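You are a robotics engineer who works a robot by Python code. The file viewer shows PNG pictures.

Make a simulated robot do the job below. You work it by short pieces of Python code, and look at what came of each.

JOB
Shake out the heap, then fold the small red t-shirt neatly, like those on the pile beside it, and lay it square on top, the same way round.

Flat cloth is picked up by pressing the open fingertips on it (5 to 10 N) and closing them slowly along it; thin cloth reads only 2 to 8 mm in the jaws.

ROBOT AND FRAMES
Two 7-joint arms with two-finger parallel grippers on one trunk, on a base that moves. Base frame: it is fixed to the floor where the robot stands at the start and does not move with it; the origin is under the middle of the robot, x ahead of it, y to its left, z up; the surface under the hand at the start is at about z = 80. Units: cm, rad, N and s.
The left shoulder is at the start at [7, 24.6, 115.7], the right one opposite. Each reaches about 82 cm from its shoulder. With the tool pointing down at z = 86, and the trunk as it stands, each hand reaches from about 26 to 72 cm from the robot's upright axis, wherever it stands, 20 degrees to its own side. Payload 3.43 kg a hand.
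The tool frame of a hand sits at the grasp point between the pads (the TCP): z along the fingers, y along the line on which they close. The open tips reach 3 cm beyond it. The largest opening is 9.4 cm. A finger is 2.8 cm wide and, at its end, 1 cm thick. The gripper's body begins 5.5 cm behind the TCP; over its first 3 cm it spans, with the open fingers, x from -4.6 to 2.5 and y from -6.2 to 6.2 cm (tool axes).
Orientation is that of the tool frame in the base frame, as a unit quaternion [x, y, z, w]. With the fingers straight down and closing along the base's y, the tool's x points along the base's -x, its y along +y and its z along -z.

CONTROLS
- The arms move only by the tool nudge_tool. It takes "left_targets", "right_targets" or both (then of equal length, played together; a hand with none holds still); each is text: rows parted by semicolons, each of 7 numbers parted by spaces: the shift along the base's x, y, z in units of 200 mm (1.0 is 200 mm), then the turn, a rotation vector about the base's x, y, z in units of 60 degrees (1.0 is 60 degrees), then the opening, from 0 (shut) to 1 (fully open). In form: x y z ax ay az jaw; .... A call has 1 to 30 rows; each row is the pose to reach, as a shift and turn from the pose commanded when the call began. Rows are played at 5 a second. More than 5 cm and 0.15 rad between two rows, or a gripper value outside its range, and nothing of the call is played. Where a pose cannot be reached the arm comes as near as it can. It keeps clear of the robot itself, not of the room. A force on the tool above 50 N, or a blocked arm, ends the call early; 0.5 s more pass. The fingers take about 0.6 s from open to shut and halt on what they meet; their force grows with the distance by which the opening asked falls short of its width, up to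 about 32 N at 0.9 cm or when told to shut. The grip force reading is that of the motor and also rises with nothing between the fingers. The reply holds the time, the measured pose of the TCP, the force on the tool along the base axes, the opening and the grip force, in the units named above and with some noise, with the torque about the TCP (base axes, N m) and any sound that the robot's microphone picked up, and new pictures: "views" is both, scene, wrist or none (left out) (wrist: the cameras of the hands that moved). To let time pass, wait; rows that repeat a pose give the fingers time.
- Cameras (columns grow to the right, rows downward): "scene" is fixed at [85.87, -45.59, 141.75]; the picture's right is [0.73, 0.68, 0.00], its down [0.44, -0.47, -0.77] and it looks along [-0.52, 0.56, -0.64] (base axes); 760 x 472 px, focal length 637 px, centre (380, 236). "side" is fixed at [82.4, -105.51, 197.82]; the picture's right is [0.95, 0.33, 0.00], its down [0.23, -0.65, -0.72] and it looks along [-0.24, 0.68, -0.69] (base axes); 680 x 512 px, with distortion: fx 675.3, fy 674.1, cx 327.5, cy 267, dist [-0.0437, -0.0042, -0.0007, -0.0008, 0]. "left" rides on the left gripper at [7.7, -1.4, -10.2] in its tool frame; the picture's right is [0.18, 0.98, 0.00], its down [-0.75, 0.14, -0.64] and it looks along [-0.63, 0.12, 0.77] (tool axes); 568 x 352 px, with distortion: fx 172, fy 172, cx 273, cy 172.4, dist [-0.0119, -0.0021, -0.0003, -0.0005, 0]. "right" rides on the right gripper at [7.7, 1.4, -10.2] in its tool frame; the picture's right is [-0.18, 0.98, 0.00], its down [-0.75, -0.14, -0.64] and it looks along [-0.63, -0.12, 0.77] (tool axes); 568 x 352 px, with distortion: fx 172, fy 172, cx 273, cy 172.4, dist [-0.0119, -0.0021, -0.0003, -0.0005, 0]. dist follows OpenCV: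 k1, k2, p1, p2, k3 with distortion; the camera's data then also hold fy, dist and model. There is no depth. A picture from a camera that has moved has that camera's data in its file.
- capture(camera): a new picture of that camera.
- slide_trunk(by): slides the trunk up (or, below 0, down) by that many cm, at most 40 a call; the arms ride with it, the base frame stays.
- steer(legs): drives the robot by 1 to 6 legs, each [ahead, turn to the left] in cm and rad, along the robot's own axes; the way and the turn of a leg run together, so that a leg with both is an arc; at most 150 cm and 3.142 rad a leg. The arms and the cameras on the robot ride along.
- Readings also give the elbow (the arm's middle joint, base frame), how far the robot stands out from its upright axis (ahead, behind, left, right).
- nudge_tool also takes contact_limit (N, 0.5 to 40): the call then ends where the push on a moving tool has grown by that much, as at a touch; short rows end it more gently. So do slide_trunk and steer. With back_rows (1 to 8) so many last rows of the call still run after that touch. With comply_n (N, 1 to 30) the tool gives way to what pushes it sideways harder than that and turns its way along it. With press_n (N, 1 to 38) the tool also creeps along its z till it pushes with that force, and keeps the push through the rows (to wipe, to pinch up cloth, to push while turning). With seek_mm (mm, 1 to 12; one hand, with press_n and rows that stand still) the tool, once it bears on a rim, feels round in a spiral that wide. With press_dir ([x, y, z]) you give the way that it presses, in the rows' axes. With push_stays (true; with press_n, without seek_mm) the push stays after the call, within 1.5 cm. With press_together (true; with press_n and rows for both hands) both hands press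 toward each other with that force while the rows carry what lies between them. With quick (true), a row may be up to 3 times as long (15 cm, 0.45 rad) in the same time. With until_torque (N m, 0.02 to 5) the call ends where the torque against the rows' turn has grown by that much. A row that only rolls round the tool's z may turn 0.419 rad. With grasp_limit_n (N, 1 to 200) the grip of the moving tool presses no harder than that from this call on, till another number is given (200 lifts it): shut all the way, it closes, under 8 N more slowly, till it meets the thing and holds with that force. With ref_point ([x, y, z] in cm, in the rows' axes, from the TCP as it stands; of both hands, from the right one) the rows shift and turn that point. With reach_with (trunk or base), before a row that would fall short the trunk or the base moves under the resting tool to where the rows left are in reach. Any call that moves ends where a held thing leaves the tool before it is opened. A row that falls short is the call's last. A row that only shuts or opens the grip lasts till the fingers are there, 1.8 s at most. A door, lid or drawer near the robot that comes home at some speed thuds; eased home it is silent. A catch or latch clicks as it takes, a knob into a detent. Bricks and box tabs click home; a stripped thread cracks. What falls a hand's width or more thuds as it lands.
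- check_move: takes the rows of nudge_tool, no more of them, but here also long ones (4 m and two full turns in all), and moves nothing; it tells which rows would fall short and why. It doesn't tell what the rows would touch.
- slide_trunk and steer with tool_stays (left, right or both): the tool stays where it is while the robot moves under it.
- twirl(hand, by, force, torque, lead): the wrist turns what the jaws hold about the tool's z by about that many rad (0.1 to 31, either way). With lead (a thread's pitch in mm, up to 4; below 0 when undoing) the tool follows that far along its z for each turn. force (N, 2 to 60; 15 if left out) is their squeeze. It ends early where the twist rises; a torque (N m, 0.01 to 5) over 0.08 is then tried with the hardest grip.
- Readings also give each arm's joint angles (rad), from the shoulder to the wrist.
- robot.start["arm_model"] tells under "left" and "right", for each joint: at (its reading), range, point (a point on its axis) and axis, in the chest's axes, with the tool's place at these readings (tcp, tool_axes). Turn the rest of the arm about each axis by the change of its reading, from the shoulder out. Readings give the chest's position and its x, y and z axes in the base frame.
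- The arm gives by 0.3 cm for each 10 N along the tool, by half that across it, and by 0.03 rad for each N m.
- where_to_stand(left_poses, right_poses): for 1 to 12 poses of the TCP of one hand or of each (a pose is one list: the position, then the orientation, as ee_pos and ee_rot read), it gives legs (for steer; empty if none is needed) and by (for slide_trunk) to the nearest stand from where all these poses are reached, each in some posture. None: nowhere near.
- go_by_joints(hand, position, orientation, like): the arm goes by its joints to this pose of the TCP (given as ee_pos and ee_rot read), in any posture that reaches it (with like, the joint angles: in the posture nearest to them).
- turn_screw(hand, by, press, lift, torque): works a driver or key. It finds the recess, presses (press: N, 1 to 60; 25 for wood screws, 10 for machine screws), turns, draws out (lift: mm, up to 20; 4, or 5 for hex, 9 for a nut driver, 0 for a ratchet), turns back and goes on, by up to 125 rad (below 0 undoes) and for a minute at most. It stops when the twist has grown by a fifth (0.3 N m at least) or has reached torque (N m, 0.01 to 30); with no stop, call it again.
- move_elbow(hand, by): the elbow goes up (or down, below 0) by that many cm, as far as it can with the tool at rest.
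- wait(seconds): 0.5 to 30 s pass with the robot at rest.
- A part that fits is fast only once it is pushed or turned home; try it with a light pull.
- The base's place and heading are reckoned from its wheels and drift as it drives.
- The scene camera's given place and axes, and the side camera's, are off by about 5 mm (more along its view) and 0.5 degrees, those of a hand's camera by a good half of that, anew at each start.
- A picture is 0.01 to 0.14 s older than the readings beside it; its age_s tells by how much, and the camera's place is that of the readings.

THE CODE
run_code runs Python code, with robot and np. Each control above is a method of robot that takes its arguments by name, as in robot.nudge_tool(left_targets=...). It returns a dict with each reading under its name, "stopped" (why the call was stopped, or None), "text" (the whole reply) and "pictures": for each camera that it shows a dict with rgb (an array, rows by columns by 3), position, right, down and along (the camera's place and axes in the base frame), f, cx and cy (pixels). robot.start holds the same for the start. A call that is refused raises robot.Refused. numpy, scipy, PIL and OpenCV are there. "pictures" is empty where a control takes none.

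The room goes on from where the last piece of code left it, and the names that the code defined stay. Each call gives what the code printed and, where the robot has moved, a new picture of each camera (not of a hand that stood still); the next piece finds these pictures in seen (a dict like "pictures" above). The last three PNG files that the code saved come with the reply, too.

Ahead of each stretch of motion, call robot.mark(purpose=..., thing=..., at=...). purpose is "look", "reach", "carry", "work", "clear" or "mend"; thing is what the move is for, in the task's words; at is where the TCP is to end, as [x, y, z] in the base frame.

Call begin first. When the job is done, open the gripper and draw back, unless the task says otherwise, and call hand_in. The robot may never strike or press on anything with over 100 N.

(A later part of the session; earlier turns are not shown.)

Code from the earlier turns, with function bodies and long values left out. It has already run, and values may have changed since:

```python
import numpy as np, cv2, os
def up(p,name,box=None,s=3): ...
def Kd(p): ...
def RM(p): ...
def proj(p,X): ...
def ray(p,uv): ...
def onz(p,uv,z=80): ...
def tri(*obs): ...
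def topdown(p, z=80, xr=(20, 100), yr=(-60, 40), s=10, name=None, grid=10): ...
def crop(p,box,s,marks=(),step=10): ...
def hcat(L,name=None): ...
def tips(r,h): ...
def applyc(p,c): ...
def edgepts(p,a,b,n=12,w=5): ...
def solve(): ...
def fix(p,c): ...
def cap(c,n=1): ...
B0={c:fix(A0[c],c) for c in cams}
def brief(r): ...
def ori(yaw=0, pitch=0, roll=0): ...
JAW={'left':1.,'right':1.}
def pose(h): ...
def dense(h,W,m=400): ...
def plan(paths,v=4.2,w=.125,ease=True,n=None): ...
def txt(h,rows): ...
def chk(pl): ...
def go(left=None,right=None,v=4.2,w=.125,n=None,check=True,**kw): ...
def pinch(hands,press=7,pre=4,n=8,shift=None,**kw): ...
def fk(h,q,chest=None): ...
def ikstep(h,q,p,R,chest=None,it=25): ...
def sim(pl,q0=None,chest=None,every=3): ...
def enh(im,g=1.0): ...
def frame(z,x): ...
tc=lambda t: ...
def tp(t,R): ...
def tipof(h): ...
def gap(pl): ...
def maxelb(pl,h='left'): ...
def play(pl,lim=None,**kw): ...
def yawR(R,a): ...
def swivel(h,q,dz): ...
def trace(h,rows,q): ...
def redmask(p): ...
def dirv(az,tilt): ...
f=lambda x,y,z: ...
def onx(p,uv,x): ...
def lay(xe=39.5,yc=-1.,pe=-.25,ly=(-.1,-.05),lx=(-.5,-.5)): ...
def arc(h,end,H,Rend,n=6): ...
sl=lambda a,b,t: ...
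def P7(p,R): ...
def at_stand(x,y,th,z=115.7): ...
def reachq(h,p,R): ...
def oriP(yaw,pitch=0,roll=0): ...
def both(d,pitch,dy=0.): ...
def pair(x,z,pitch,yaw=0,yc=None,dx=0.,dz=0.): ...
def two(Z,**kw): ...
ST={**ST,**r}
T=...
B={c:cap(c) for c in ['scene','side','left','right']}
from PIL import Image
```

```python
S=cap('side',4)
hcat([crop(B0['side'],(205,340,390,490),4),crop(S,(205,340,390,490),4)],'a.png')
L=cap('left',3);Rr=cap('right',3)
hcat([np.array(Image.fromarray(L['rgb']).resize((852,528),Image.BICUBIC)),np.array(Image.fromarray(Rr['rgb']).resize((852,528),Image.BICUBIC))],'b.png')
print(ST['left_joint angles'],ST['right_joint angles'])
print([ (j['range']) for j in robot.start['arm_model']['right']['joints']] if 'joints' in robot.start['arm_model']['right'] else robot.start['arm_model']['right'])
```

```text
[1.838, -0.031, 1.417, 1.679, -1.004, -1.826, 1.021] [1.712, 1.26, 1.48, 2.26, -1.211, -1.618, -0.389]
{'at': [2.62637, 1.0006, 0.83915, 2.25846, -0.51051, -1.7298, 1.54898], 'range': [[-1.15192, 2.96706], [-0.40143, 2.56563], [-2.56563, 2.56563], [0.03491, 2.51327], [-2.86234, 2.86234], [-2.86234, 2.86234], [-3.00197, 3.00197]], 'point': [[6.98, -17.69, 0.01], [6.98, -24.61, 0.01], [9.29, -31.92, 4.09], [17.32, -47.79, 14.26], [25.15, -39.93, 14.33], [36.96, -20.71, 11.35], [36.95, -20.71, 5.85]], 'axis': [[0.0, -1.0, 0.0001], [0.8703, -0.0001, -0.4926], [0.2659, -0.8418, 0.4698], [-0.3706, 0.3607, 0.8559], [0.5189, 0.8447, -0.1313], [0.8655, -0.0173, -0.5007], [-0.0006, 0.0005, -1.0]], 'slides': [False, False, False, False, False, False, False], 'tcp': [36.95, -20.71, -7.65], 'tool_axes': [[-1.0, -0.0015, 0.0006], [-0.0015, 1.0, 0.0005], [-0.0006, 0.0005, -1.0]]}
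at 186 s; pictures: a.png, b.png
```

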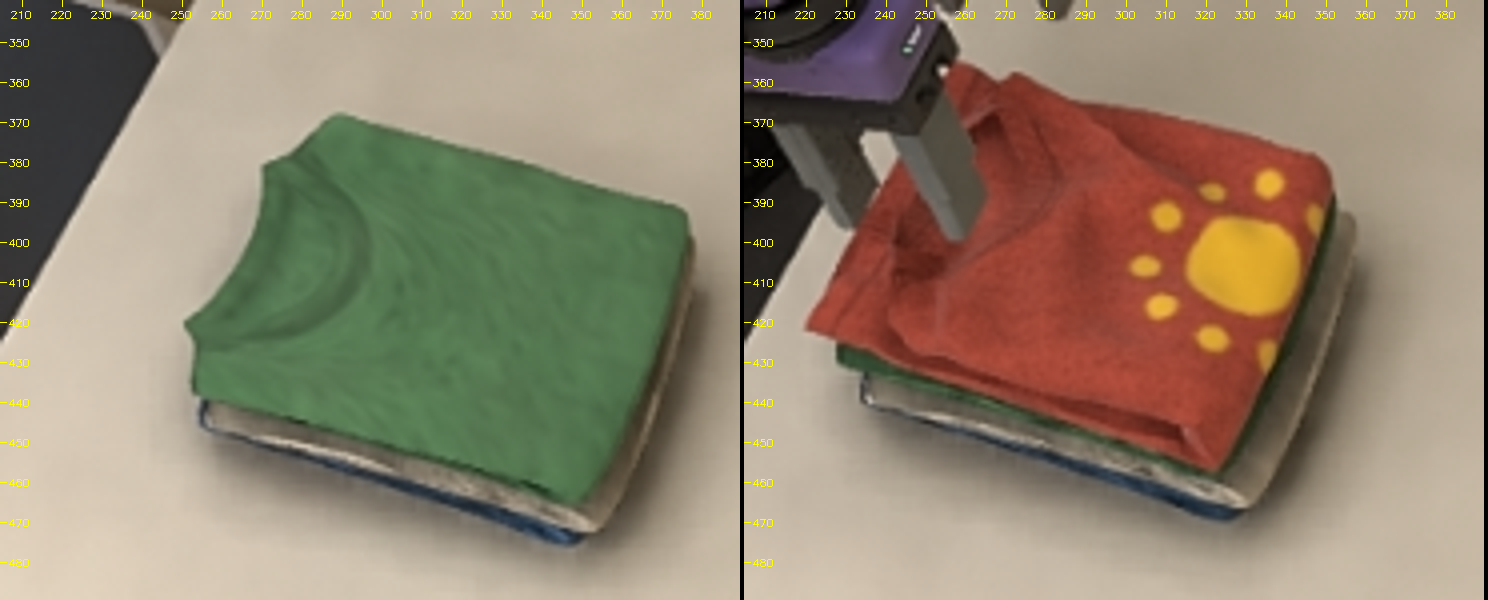

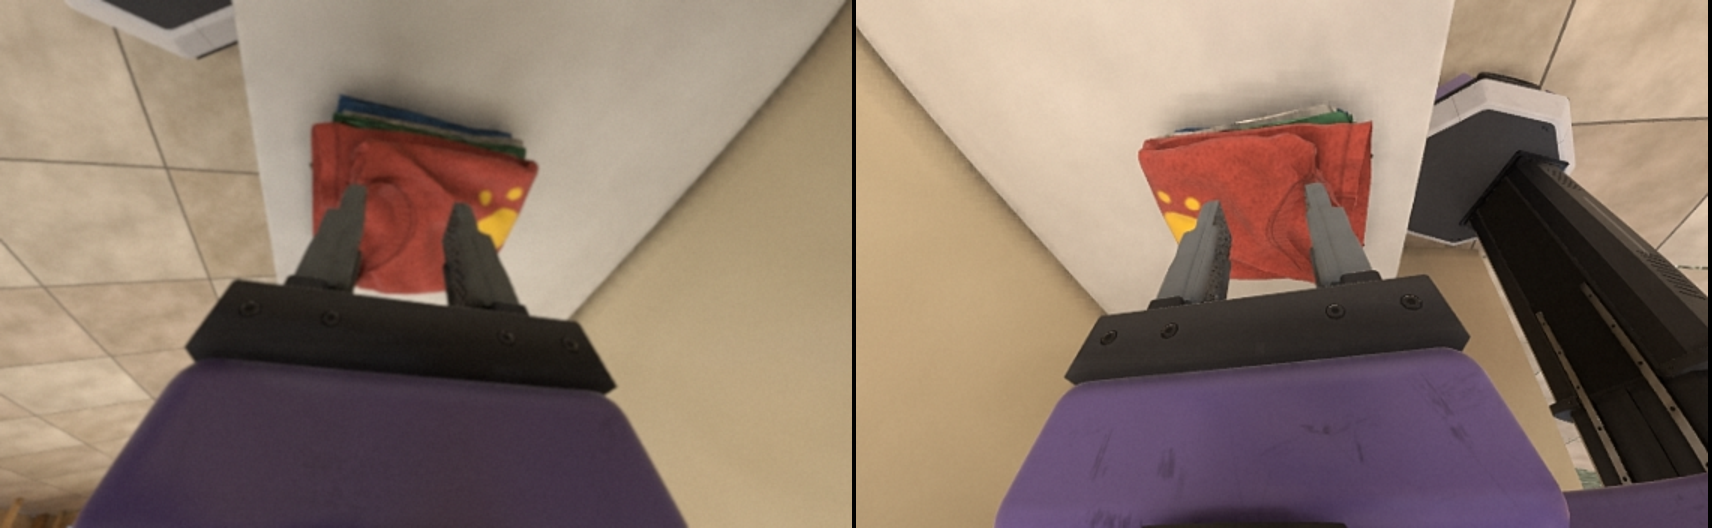

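```python
C=cap('scene',4);L=cap('left',4);Rr=cap('right',4)
hcat([crop(C,(20,330,330,472),4)],'a.png')
hcat([crop(L,(195,55,370,205),5),crop(Rr,(180,55,355,205),5)],'b.png')
```

```text
at 186 s; pictures: a.png, b.png
```

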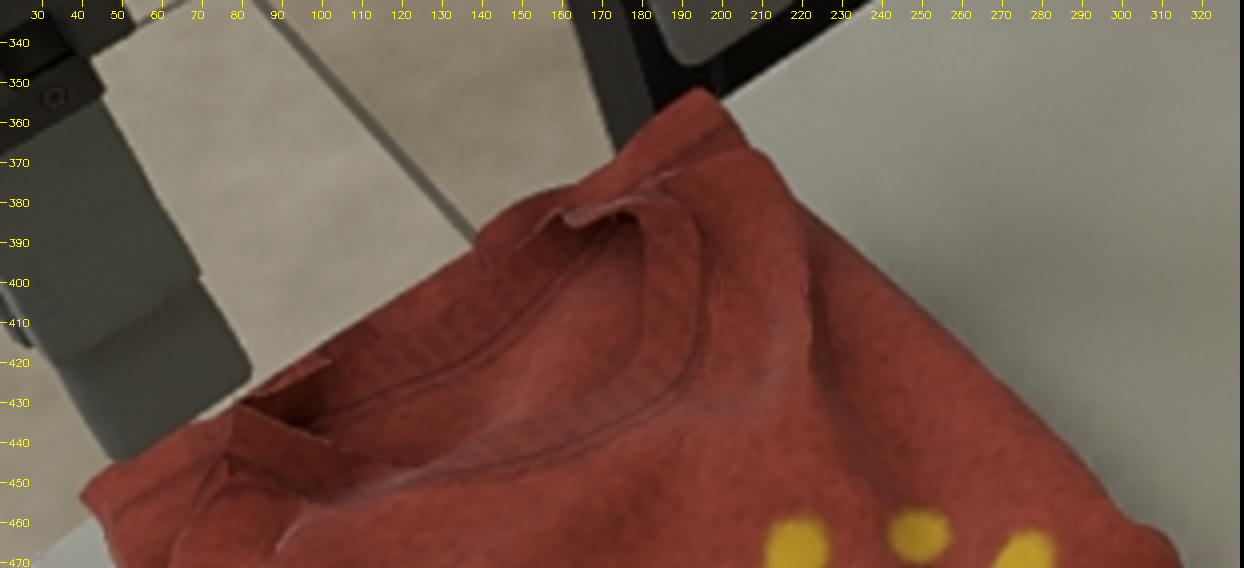

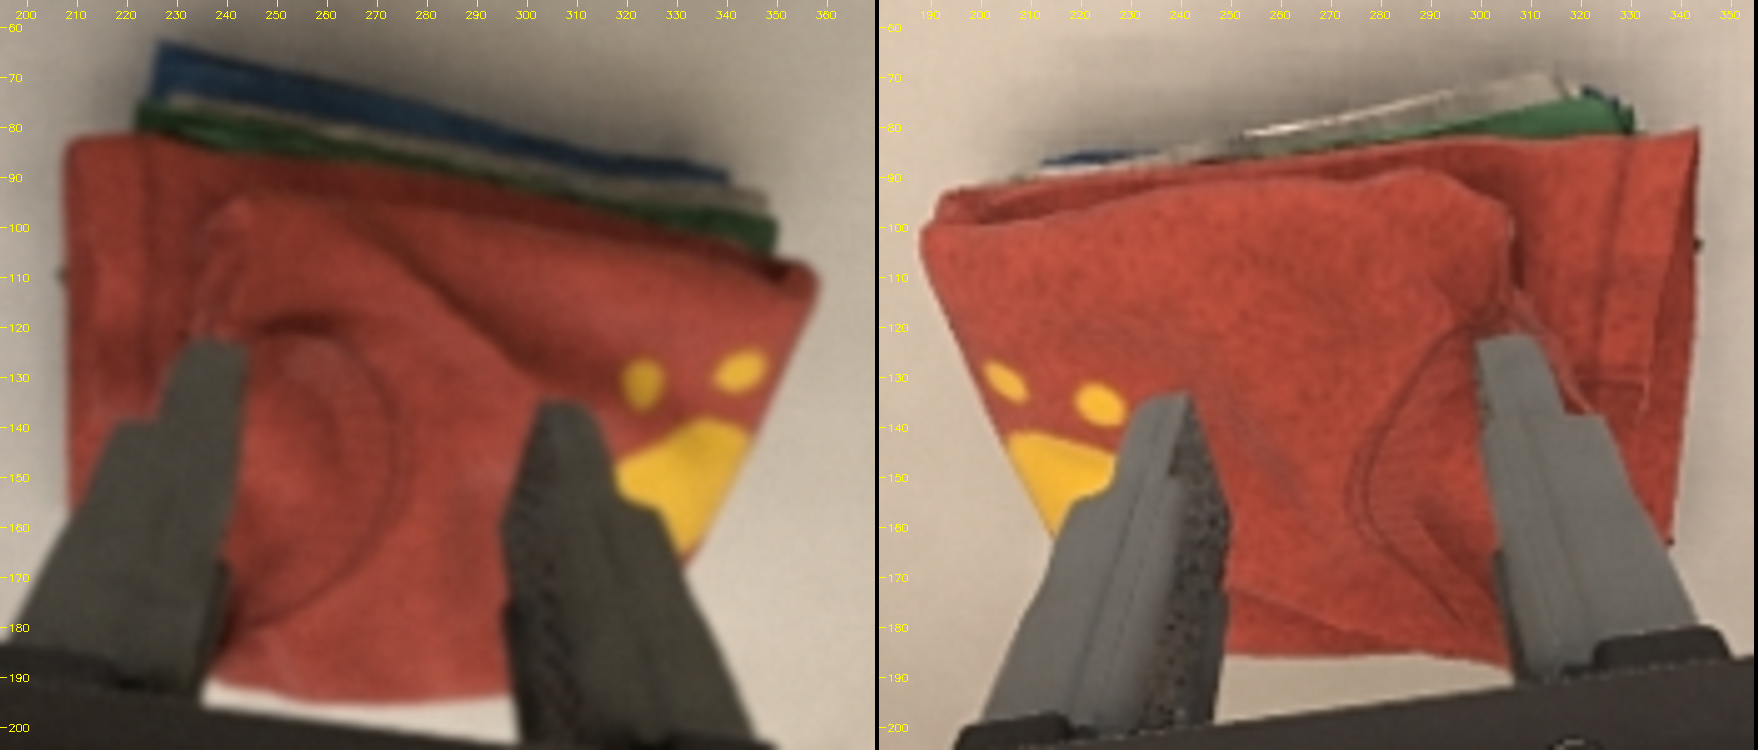

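```python
Rg=oriP(90,10); Rl=oriP(-80,10)
pl=plan({'left':[(np.array([42,-11,103.]),Rl,0.6)],'right':[(tp([43.0,-36.4,94.0],Rg),Rg,0.42)]},v=3.5)
print(chk(pl),maxelb(pl))
for i in range(len(pl['left'])): print(pl['left'][i][0].round(1),pl['right'][i][0].round(1))
R0=oriP(0,10)
print(robot.where_to_stand(right_poses=[list(tp([36.3,-35.85,81],R0))+list(R0.as_quat()),list(tp([43,-35.85,81],R0))+list(R0.as_quat()),list(tp([39.5,-36.4,89],oriP(90,30)))+list(oriP(90,30).as_quat())])['text'])
```

```text
every row is in reach 20.211174617837123
[ 43.4 -27.4  99.7] [ 43.9 -41.8  99.2]
[ 43.2 -24.2 100.4] [ 43.6 -40.8  98.8]
[ 42.9 -21.  101. ] [ 43.4 -39.7  98.3]
[ 42.6 -17.7 101.7] [ 43.1 -38.6  97.9]
[ 42.3 -14.5 102.3] [ 42.8 -37.6  97.4]
[ 42.1 -12.1 102.8] [ 42.6 -36.8  97.1]
[ 42. -11. 103.] [ 42.5 -36.4  97. ]
legs: []
by: 10.0
at 186 s; pictures: scene, side
```

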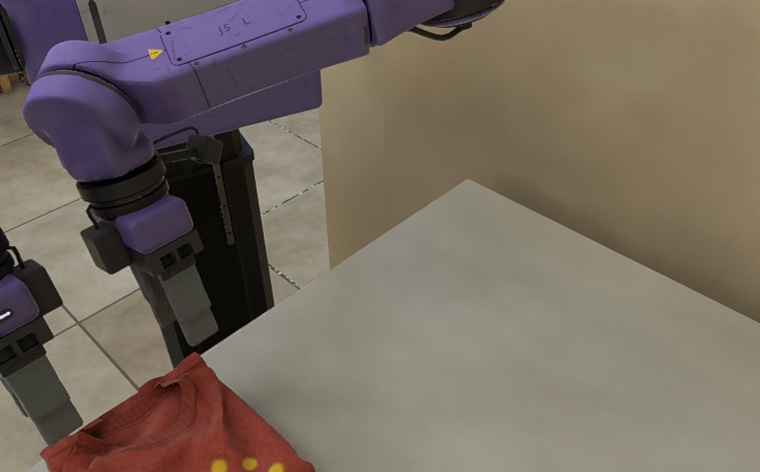

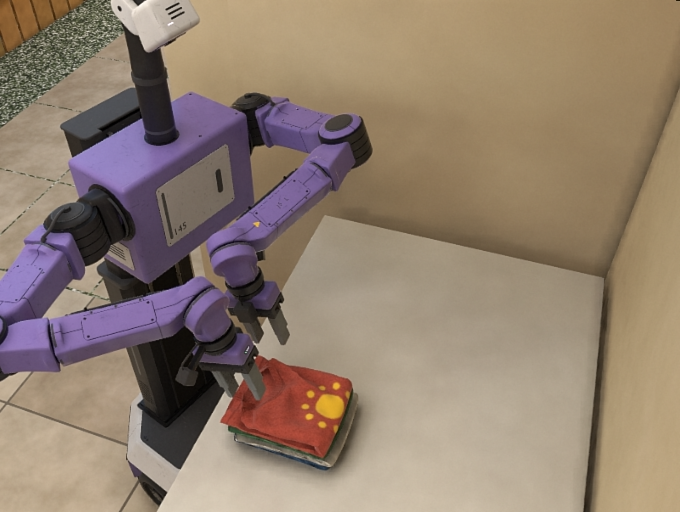

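```python
robot.mark(purpose="reach",thing="collar of the small red t-shirt",at=[42.5,-36.4,92.3])
r=play(pl); brief(r)
C=cap('scene',3);L=cap('left',3);Rr=cap('right',3);S=cap('side',3)
hcat([crop(C,(20,300,330,472),3),crop(S,(205,330,390,490),3)],'a.png')
hcat([crop(L,(195,100,370,250),4),crop(Rr,(170,40,370,205),5)],'b.png')
```

```text
t 187.5 stopped None
left [41.98, -11.0, 103.02] [0.639, 0.764, 0.058, 0.068] F [0.7, -1.0, 0.3] w 5.6 gf 0.1 elb [50.2, 20.2, 126.1] q [2.0, 0.59, 1.438, 2.334, -0.834, -1.799, 1.199]
right [42.47, -36.4, 96.94] [-0.703, 0.706, -0.062, 0.064] F [0.0, -0.2, -0.4] w 4.08 gf 0.1 elb [15.5, -60.3, 117.2] q [1.681, 1.094, 1.454, 2.297, -1.171, -1.689, -0.161]
[9.12, -6.46, -0.317] [45.0, 27.0, 45.0, 55.0] [9.21, -6.61, 115.76]
["left joints allow a turn about the tool's z of: [4.887, -2.618]", "right joints allow a turn about the tool's z of: [5.061, -2.967]"]
t 187.5 stopped None
left [41.98, -11.0, 103.02] [0.639, 0.764, 0.058, 0.068] F [0.7, -1.0, 0.3] w 5.6 gf 0.1 elb [50.2, 20.2, 126.1] q [2.0, 0.59, 1.438, 2.334, -0.834, -1.799, 1.199]
right [42.47, -36.4, 96.94] [-0.703, 0.706, -0.062, 0.064] F [0.0, -0.2, -0.4] w 4.08 gf 0.1 elb [15.5, -60.3, 117.2] q [1.681, 1.094, 1.454, 2.297, -1.171, -1.689, -0.161]
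[9.12, -6.46, -0.317] [45.0, 27.0, 45.0, 55.0] [9.21, -6.61, 115.76]
at 187 s; pictures: scene, right, left, side, a.png, b.png
```

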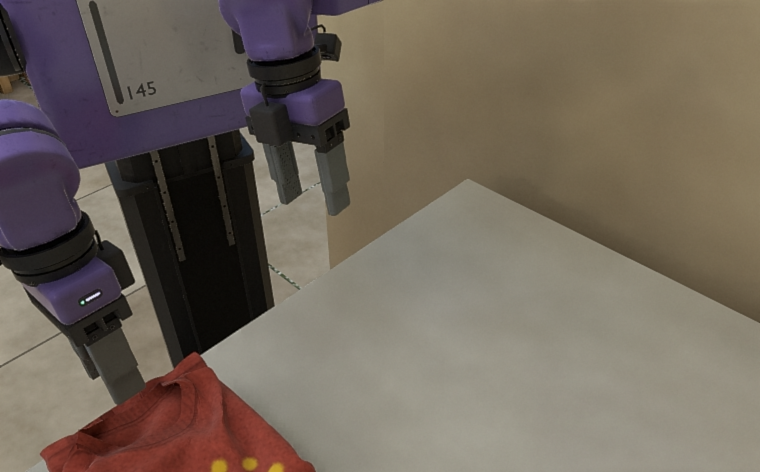

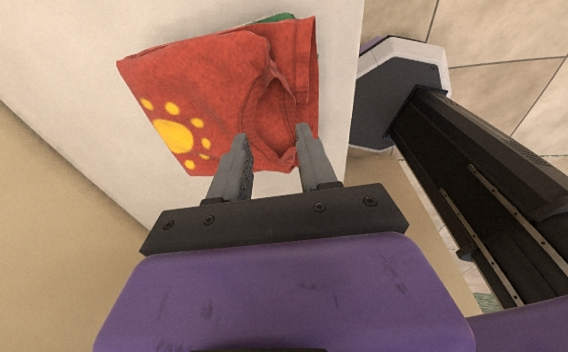

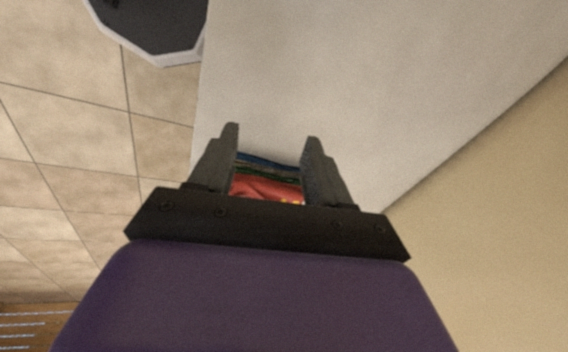

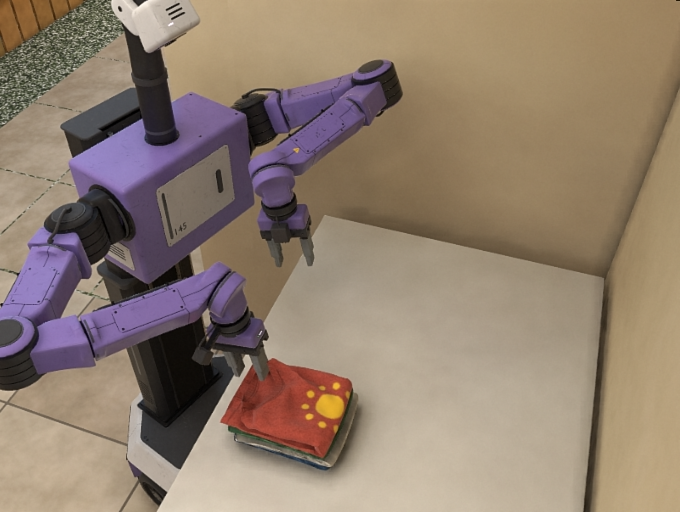

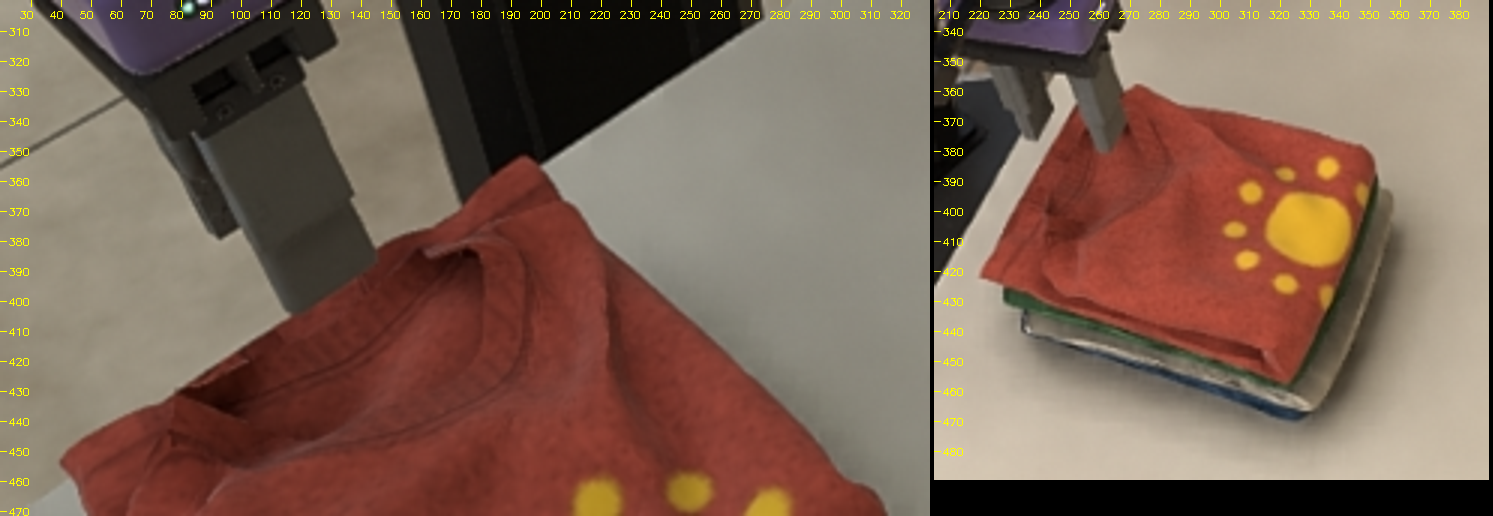

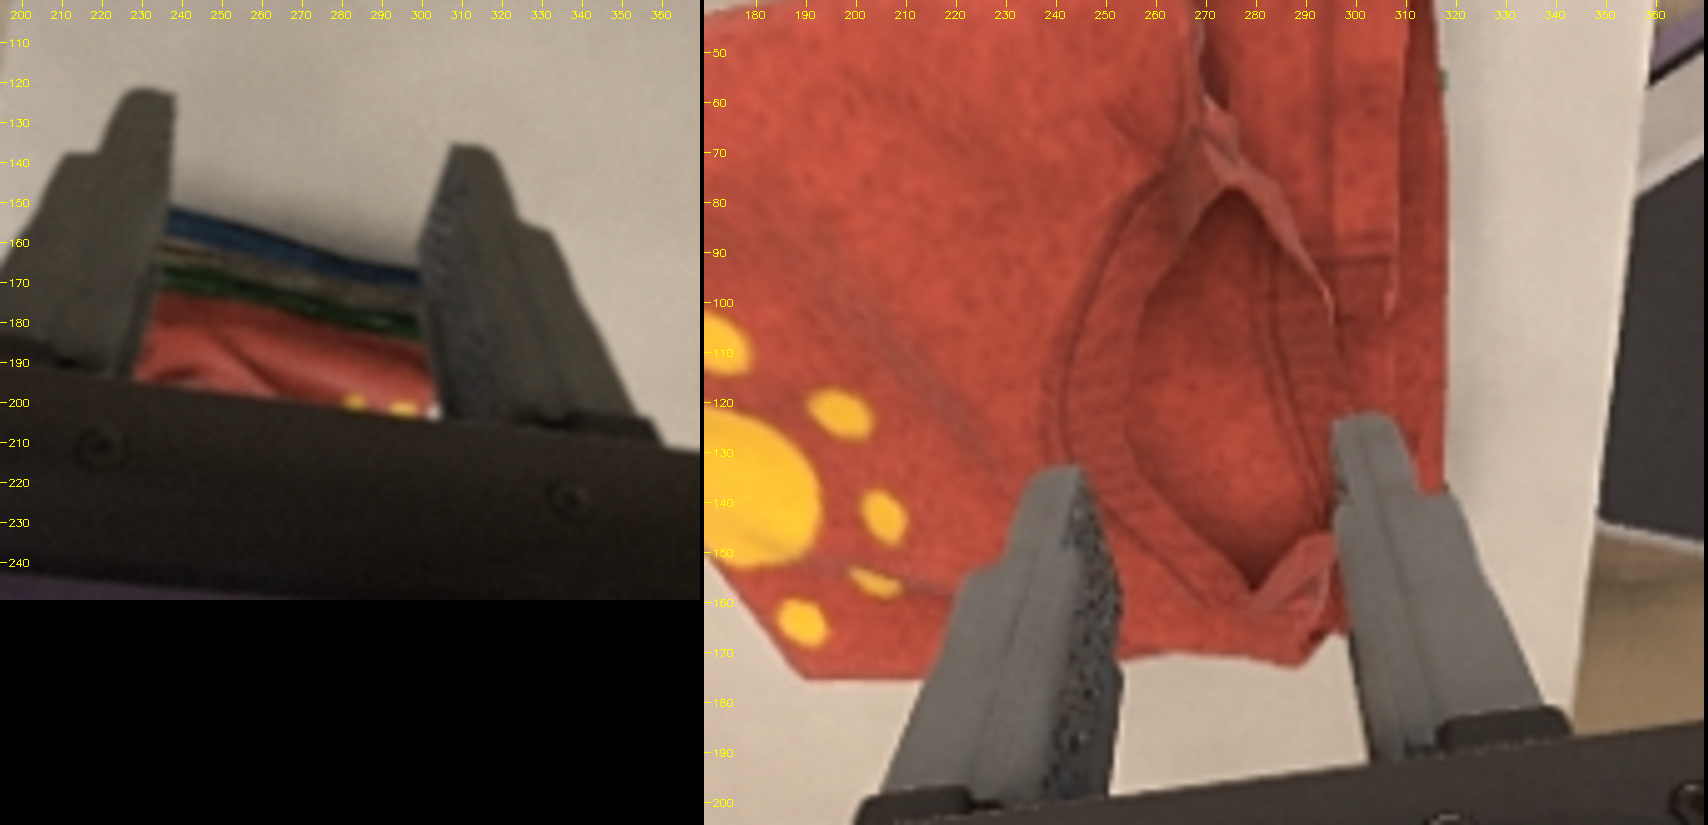

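```python
print('tipR',tri((Rr,(275,78)),(C,(79,431))))
print('tipL',tri((Rr,(290,147)),(C,(160,382))))
print('cornerL',tri((Rr,(280,158)),(C,(178,383))))
print('kink',tri((Rr,(295,99)),(C,(102,419))))
im=crop(C,(60,360,220,472),7)
im2=crop(enh(Rr) if False else Rr,(230,50,330,170),7)
cols=[(0,255,0),(0,255,255),(255,255,255),(0,0,255),(255,0,255)]
for uv,c in zip([(299,116),(285,115),(270,120),(255,120),(290,88)],cols):
    cv2.circle(im2,(int((uv[0]-230+.5)*7),int((uv[1]-50+.5)*7)),3,c,-1)
    for z in [86,87,88,89,90,91]:
        X=onz(Rr,uv,z); u=np.ravel(proj(C,np.array([X])))
        cv2.circle(im,(int((u[0]-60+.5)*7),int((u[1]-360+.5)*7)),3,c,-1); cv2.putText(im,str(z),(int((u[0]-60+.5)*7)+3,int((u[1]-360+.5)*7)),0,.35,c,1)
    print(uv,[np.round(onz(Rr,uv,z),1).tolist() for z in (87,88,89,90)])
hcat([im,im2],'a.png')
```

```text
tipR (array([ 42.6 , -40.68,  90.45]), [0.02, 0.02])
tipL (array([ 42.35, -32.5 ,  89.32]), [0.18, 0.18])
cornerL (array([ 43.83, -31.24,  89.53]), [0.03, 0.03])
kink (array([ 41.29, -38.19,  88.57]), [0.16, 0.16])
(299, 116) [[41.2, -35.5, 87.0], [41.1, -35.9, 88.0], [41.0, -36.3, 89.0], [40.9, -36.8, 90.0]]
(285, 115) [[42.8, -35.8, 87.0], [42.7, -36.2, 88.0], [42.5, -36.6, 89.0], [42.3, -37.0, 90.0]]
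(270, 120) [[44.8, -35.4, 87.0], [44.5, -35.8, 88.0], [44.2, -36.2, 89.0], [44.0, -36.7, 90.0]]
(255, 120) [[46.7, -35.6, 87.0], [46.4, -36.0, 88.0], [46.0, -36.4, 89.0], [45.6, -36.9, 90.0]]
(290, 88) [[41.9, -38.7, 87.0], [41.7, -39.0, 88.0], [41.6, -39.3, 89.0], [41.5, -39.5, 90.0]]
at 187 s; pictures: a.png
```

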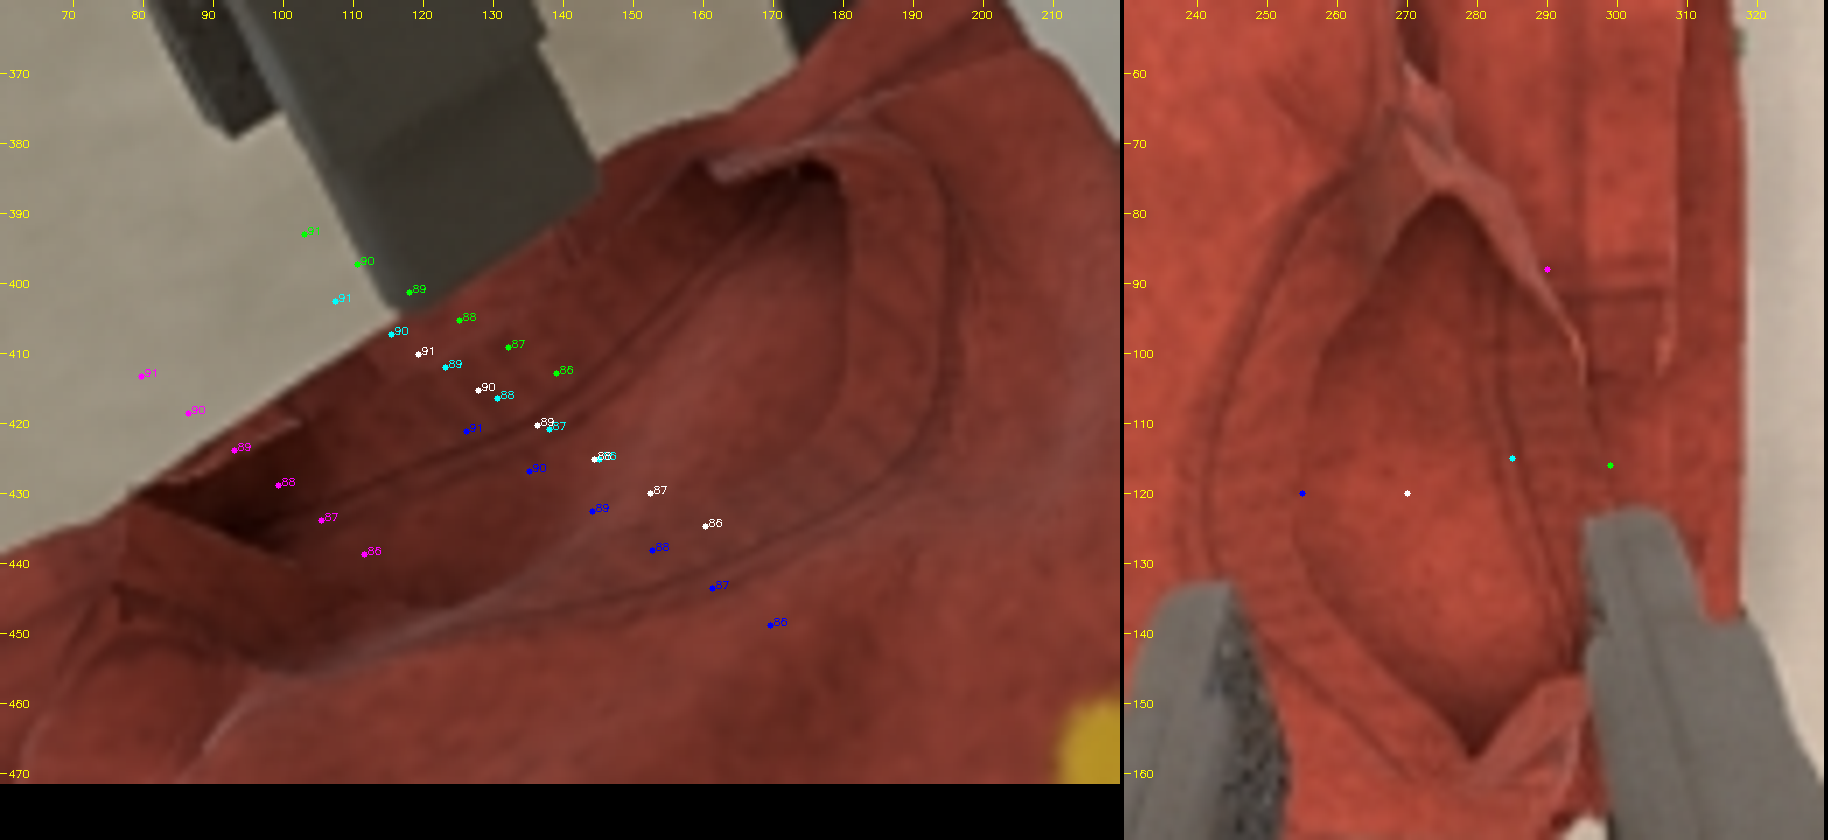

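```python
from scipy import ndimage as ndi
Rr=cap('right',6)
def sweep(pics,xr,yr,zs,s=10,win=14):
    best=[];
    for z in zs:
        ims=[cv2.cvtColor(topdown(p,z,xr,yr,s,grid=0),cv2.COLOR_RGB2GRAY).astype(np.float32) for p in pics]
        fs=[]
        for a in ims:
            a=np.log(a+5);a=ndi.gaussian_filter(a,1.0)-ndi.gaussian_filter(a,6)
            fs.append(a/np.sqrt(ndi.gaussian_filter(a*a,win/2)+1e-5))
        c=0;n=0
        for i in range(len(fs)):
            for j in range(i):
                c=c+ndi.gaussian_filter(fs[i]*fs[j],win/2);n+=1
        best.append(c/n)
    best=np.array(best);return np.array(zs)[best.argmax(0)],best.max(0)
zs=np.arange(85,92.1,.15)
Z,Q=sweep([Rr,B['right']],(36,65),(-48,-23),zs)
Zm=ndi.median_filter(Z,9)
col=cv2.applyColorMap(np.clip((Zm-85)/7*255,0,255).astype(np.uint8),cv2.COLORMAP_JET)[:,:,::-1].copy(); col[Q<.35]=0
td=topdown(Rr,88,(36,65),(-48,-23),10,grid=5)
up=lambda a:cv2.resize(a,None,fx=2.5,fy=2.5,interpolation=cv2.INTER_CUBIC)
hcat([up(td),up(col)],'a.png')
np.set_printoptions(linewidth=200)
print('y    ',np.arange(-28,-45,-2))
for x in range(60,38,-2):
    print(x,[ (round(float(Zm[int((65-x)*10),int((-23-y)*10)]),1) if Q[int((65-x)*10),int((-23-y)*10)]>.35 else None) for y in range(-28,-45,-2)])
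```

```text
y     [-28 -30 -32 -34 -36 -38 -40 -42 -44]
60 [None, None, None, None, 88.8, 88.6, 88.8, 88.9, 88.9]
58 [None, None, 90.0, None, None, 89.2, 89.8, 90.1, 90.0]
56 [None, None, 91.0, None, None, 89.2, 89.5, None, 88.0]
54 [None, None, None, None, 91.5, None, 90.6, 90.0, None]
52 [None, None, None, 85.6, None, None, None, 89.8, 86.4]
50 [None, None, None, 89.2, 88.8, 89.2, 89.7, 89.8, 85.3]
48 [88.2, 87.0, 85.6, None, 88.9, 89.4, 89.2, 89.5, None]
46 [88.3, 87.6, 88.3, 88.6, 90.4, 89.2, 89.2, 89.5, None]
44 [88.8, 87.0, 89.5, 87.7, 90.3, 88.3, None, 88.8, 88.0]
42 [None, None, 86.7, 88.3, 91.2, None, None, 88.0, None]
40 [None, None, 85.0, 86.7, 89.5, 85.3, 87.6, 87.7, None]
at 187 s; pictures: a.png
```

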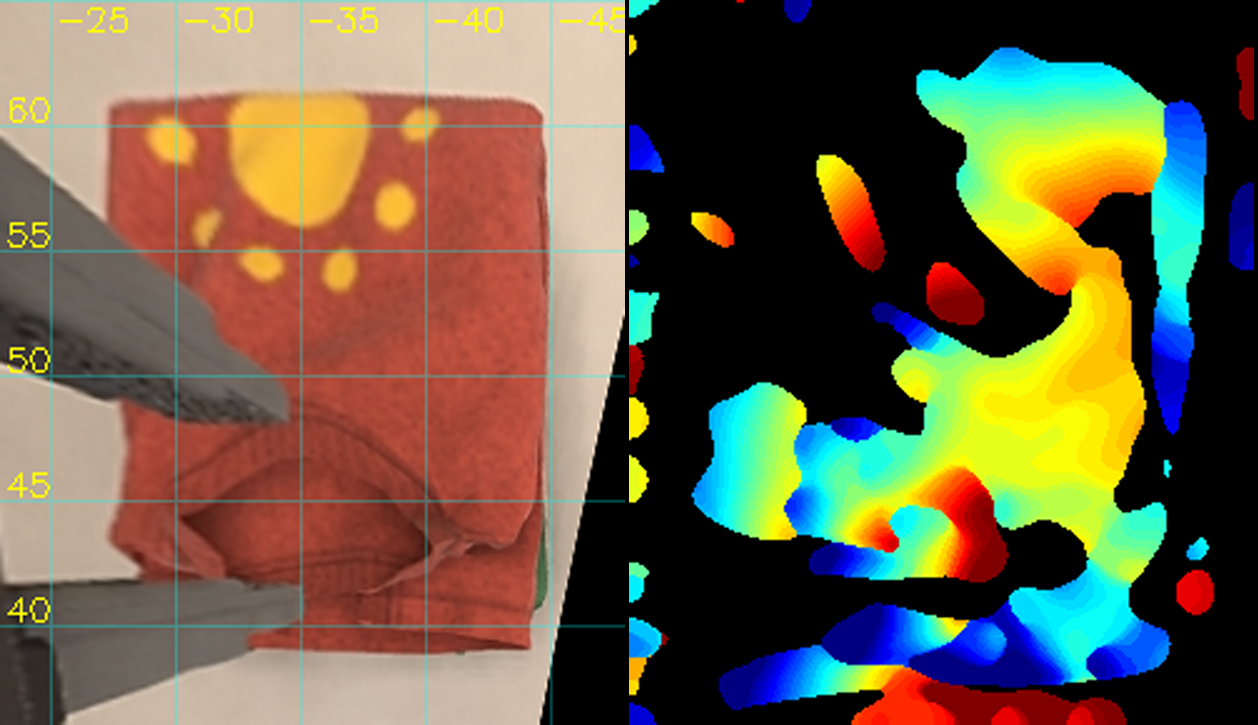

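```python
def tryit(W,v=4.2):
    pl=plan({'right':W},v=v); 
    n=len(pl['right']); c=chk(pl) if n<=30 else 'long %d'%n
    print(n,c[:600])
Rg=oriP(90,10);Rp=oriP(90,22)
tryit([(tp([42.9,-41,92.5],Rg),Rg,.4),(tp([42.9,-41,88.7],Rg),Rg,.4),(tp([39.6,-41,89.2],Rp),Rp,.4),(tp([39.2,-41,93],Rp),Rp,.4)])
for pit in (0,5,10,15):
    R0=oriP(0,pit)
    tryit([(tp([36,-35.85,90],R0),R0,.7),(tp([36,-35.85,81],R0),R0,.7),(tp([43,-35.85,81],R0),R0,.7)])
hcat([crop(Rr,(240,10,330,110),8),crop(C,(30,400,130,472),8)],'a.png')
```

```text
7 right hand would fall short: row 6, 7 (row 6: joint 4 at its end (1 is at the shoulder); short by 1.2 cm and 0.0 rad; the last pose is in reach with the trunk moved by 5.0 cm; with reach_with the robot looks for a place from which the rows are in reach)
19 every row is in reach
19 every row is in reach
19 right hand would fall short: row 11, 12, 13, 14 (row 11: joint 4 at its end (1 is at the shoulder); short by 0.6 cm and 0.122 rad; another posture of the arm reaches the last pose; with reach_with the robot looks for a place from which the rows are in reach)
19 right hand would fall short: row 8, 9, 10, 11, 12, 13, 14, 15 (row 8: joint 4 at its end (1 is at the shoulder); short by 0.4 cm and 0.052 rad; another posture of the arm reaches the last pose; with reach_with the robot looks for a place from which the rows are in reach)
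at 187 s; pictures: scene, side, a.png
```

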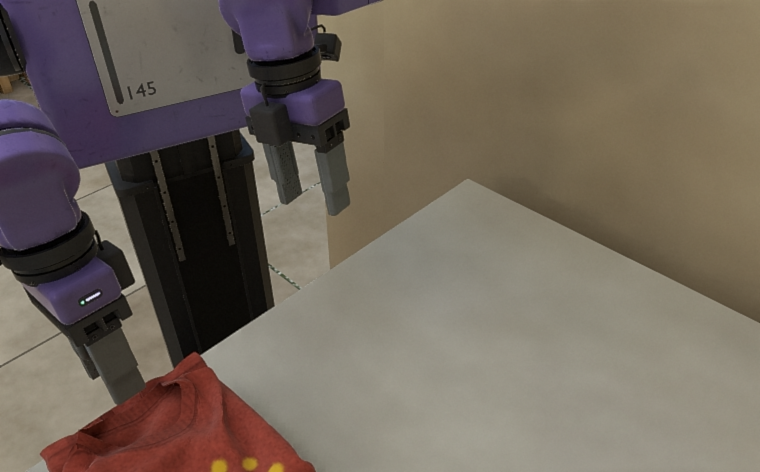

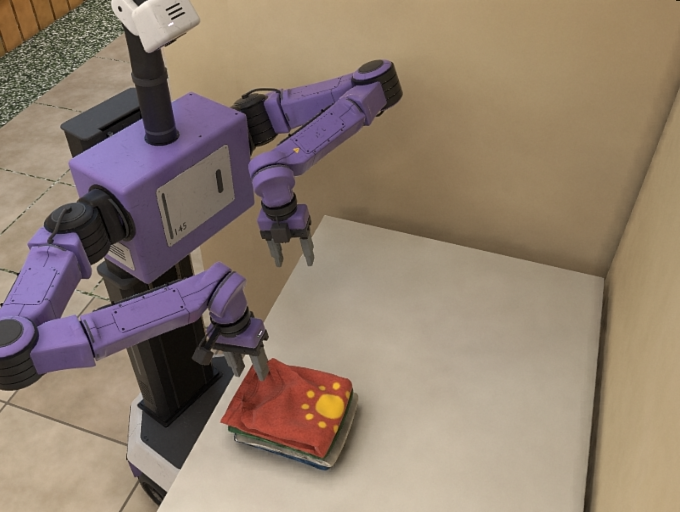

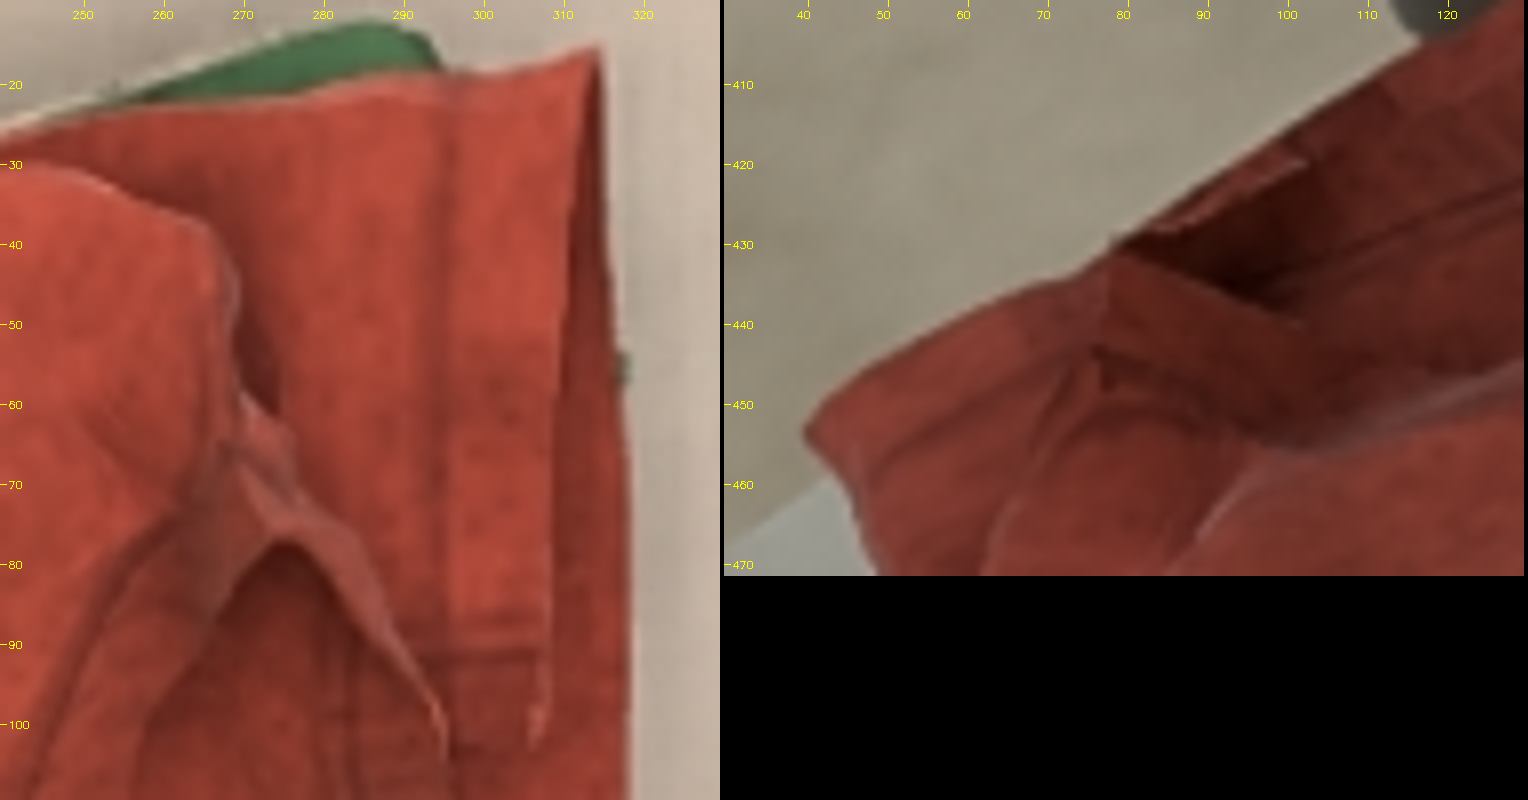

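```python
Rg=oriP(90,10)
robot.mark(purpose="reach",thing="right shoulder of the small red t-shirt",at=list(tp([42.9,-41.3,88.7],Rg)))
r=go(right=[(tp([42.9,-40.9,92.0],Rg),Rg,.38),(tp([42.9,-41.3,88.7],Rg),Rg,.38)],v=2.5,contact_limit=3)
C=cap('scene',3);Rr=cap('right',3);S=cap('side',3)
print(tipof('right'))
hcat([crop(C,(10,370,230,472),3),crop(S,(205,350,390,490),3),crop(Rr,(200,60,350,200),4)],'a.png')
```

```text
t 191.3 stopped None
left [41.93, -11.08, 103.0] [0.639, 0.764, 0.059, 0.068] F [0.4, -0.7, 0.4] w 5.6 gf 0.2 elb [50.2, 20.0, 126.2] q [2.0, 0.585, 1.436, 2.33, -0.834, -1.799, 1.201]
right [42.3, -41.3, 91.66] [-0.704, 0.705, -0.062, 0.06] F [-0.1, -0.1, -0.2] w 3.48 gf 0.0 elb [12.4, -61.0, 115.4] q [1.59, 1.206, 1.375, 2.244, -1.34, -1.552, -0.363]
[9.12, -6.46, -0.317] [47.0, 27.0, 44.0, 57.0] [9.19, -6.62, 115.76]
["right joints allow a turn about the tool's z of: [3.316, -2.618]"]
[ 42.81564417 -41.30881925  88.7046602 ]
at 191 s; pictures: scene, right, side, a.png
```

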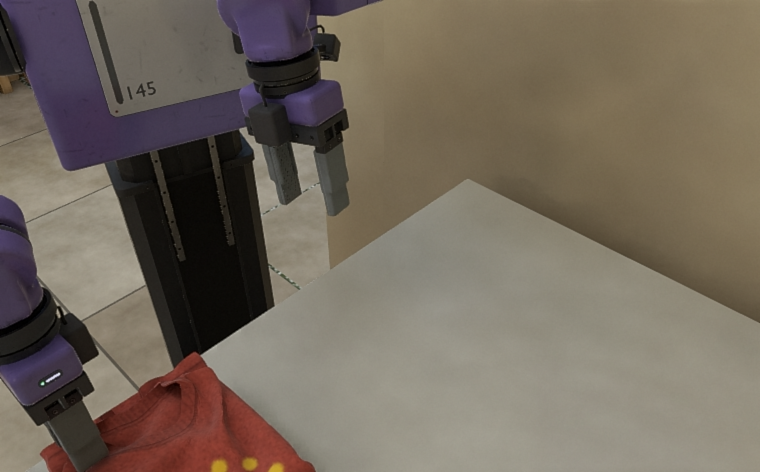

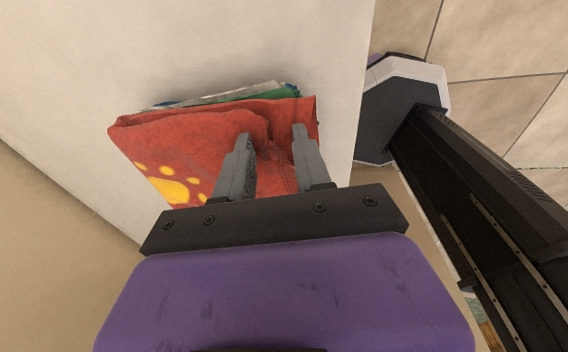

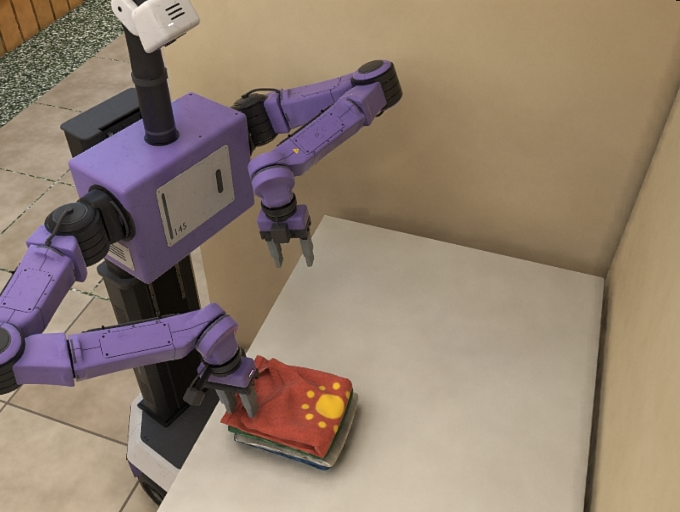

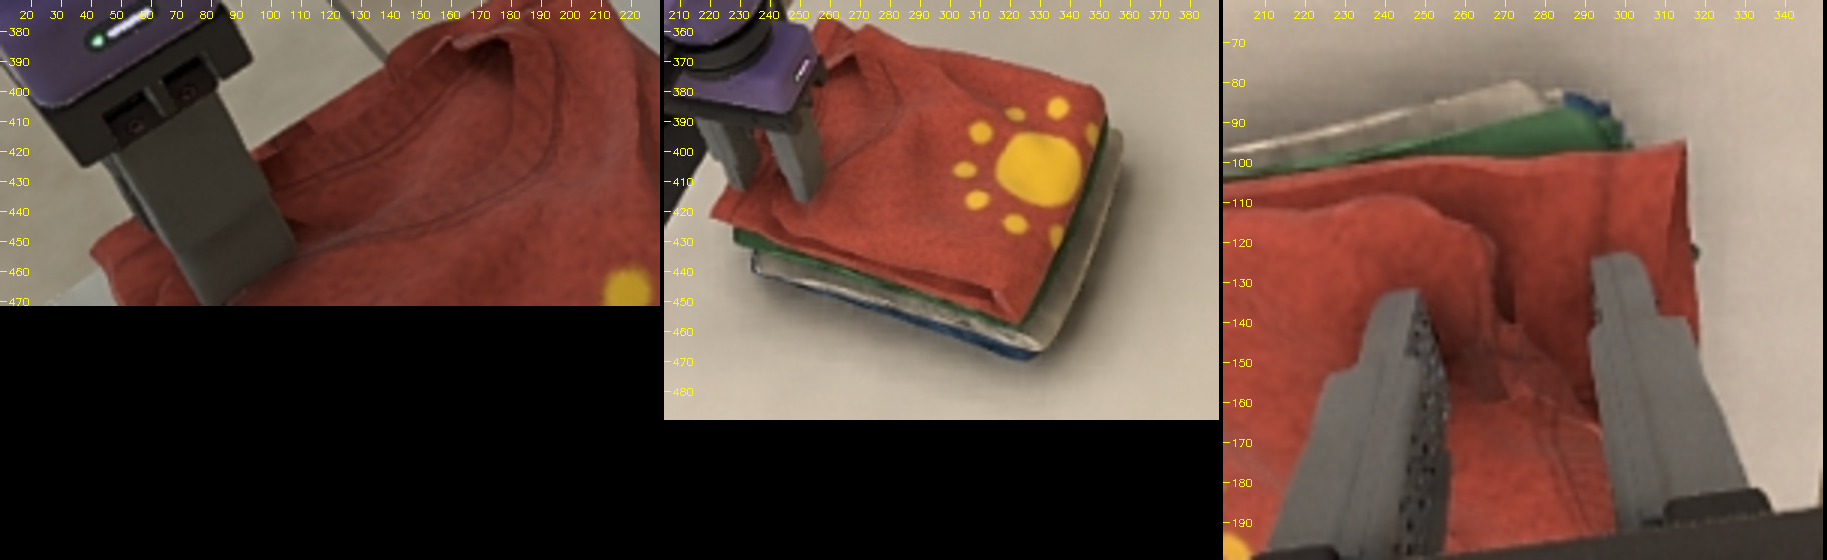

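```python
robot.mark(purpose="work",thing="right shoulder of the small red t-shirt",at=list(tp([42.8,-41.3,88.4],Rg)))
rows=[(tp([42.9-.1*t,-41.3,88.7-.35*min(1,2*t)],Rg),Rg,.38*(1-t)) for t in np.linspace(1/6,1,6)]
rows.append(rows[-1])
r=play({'right':rows})
C=cap('scene',3);Rr=cap('right',3);S=cap('side',3)
print(tipof('right'))
hcat([crop(C,(10,370,230,472),3),crop(S,(205,350,390,490),3),crop(Rr,(200,60,350,200),4)],'a.png')
```

```text
t 193.0 stopped None
left [41.93, -11.07, 103.0] [0.639, 0.764, 0.059, 0.068] F [0.8, -1.2, 0.3] w 5.6 gf 0.0 elb [50.2, 20.0, 126.2] q [2.0, 0.585, 1.436, 2.33, -0.834, -1.799, 1.201]
right [42.42, -41.3, 91.28] [0.706, -0.703, 0.061, -0.061] F [0.4, -0.6, 0.0] w 0.24 gf 32.0 elb [12.5, -61.0, 115.4] q [1.585, 1.203, 1.37, 2.238, -1.353, -1.539, -0.375]
[9.12, -6.46, -0.317] [47.0, 27.0, 44.0, 57.0] [9.2, -6.61, 115.76]
["right joints allow a turn about the tool's z of: [3.316, -2.618]"]
[ 42.93564914 -41.2989021   88.32464812]
at 193 s; pictures: scene, right, side, a.png
```

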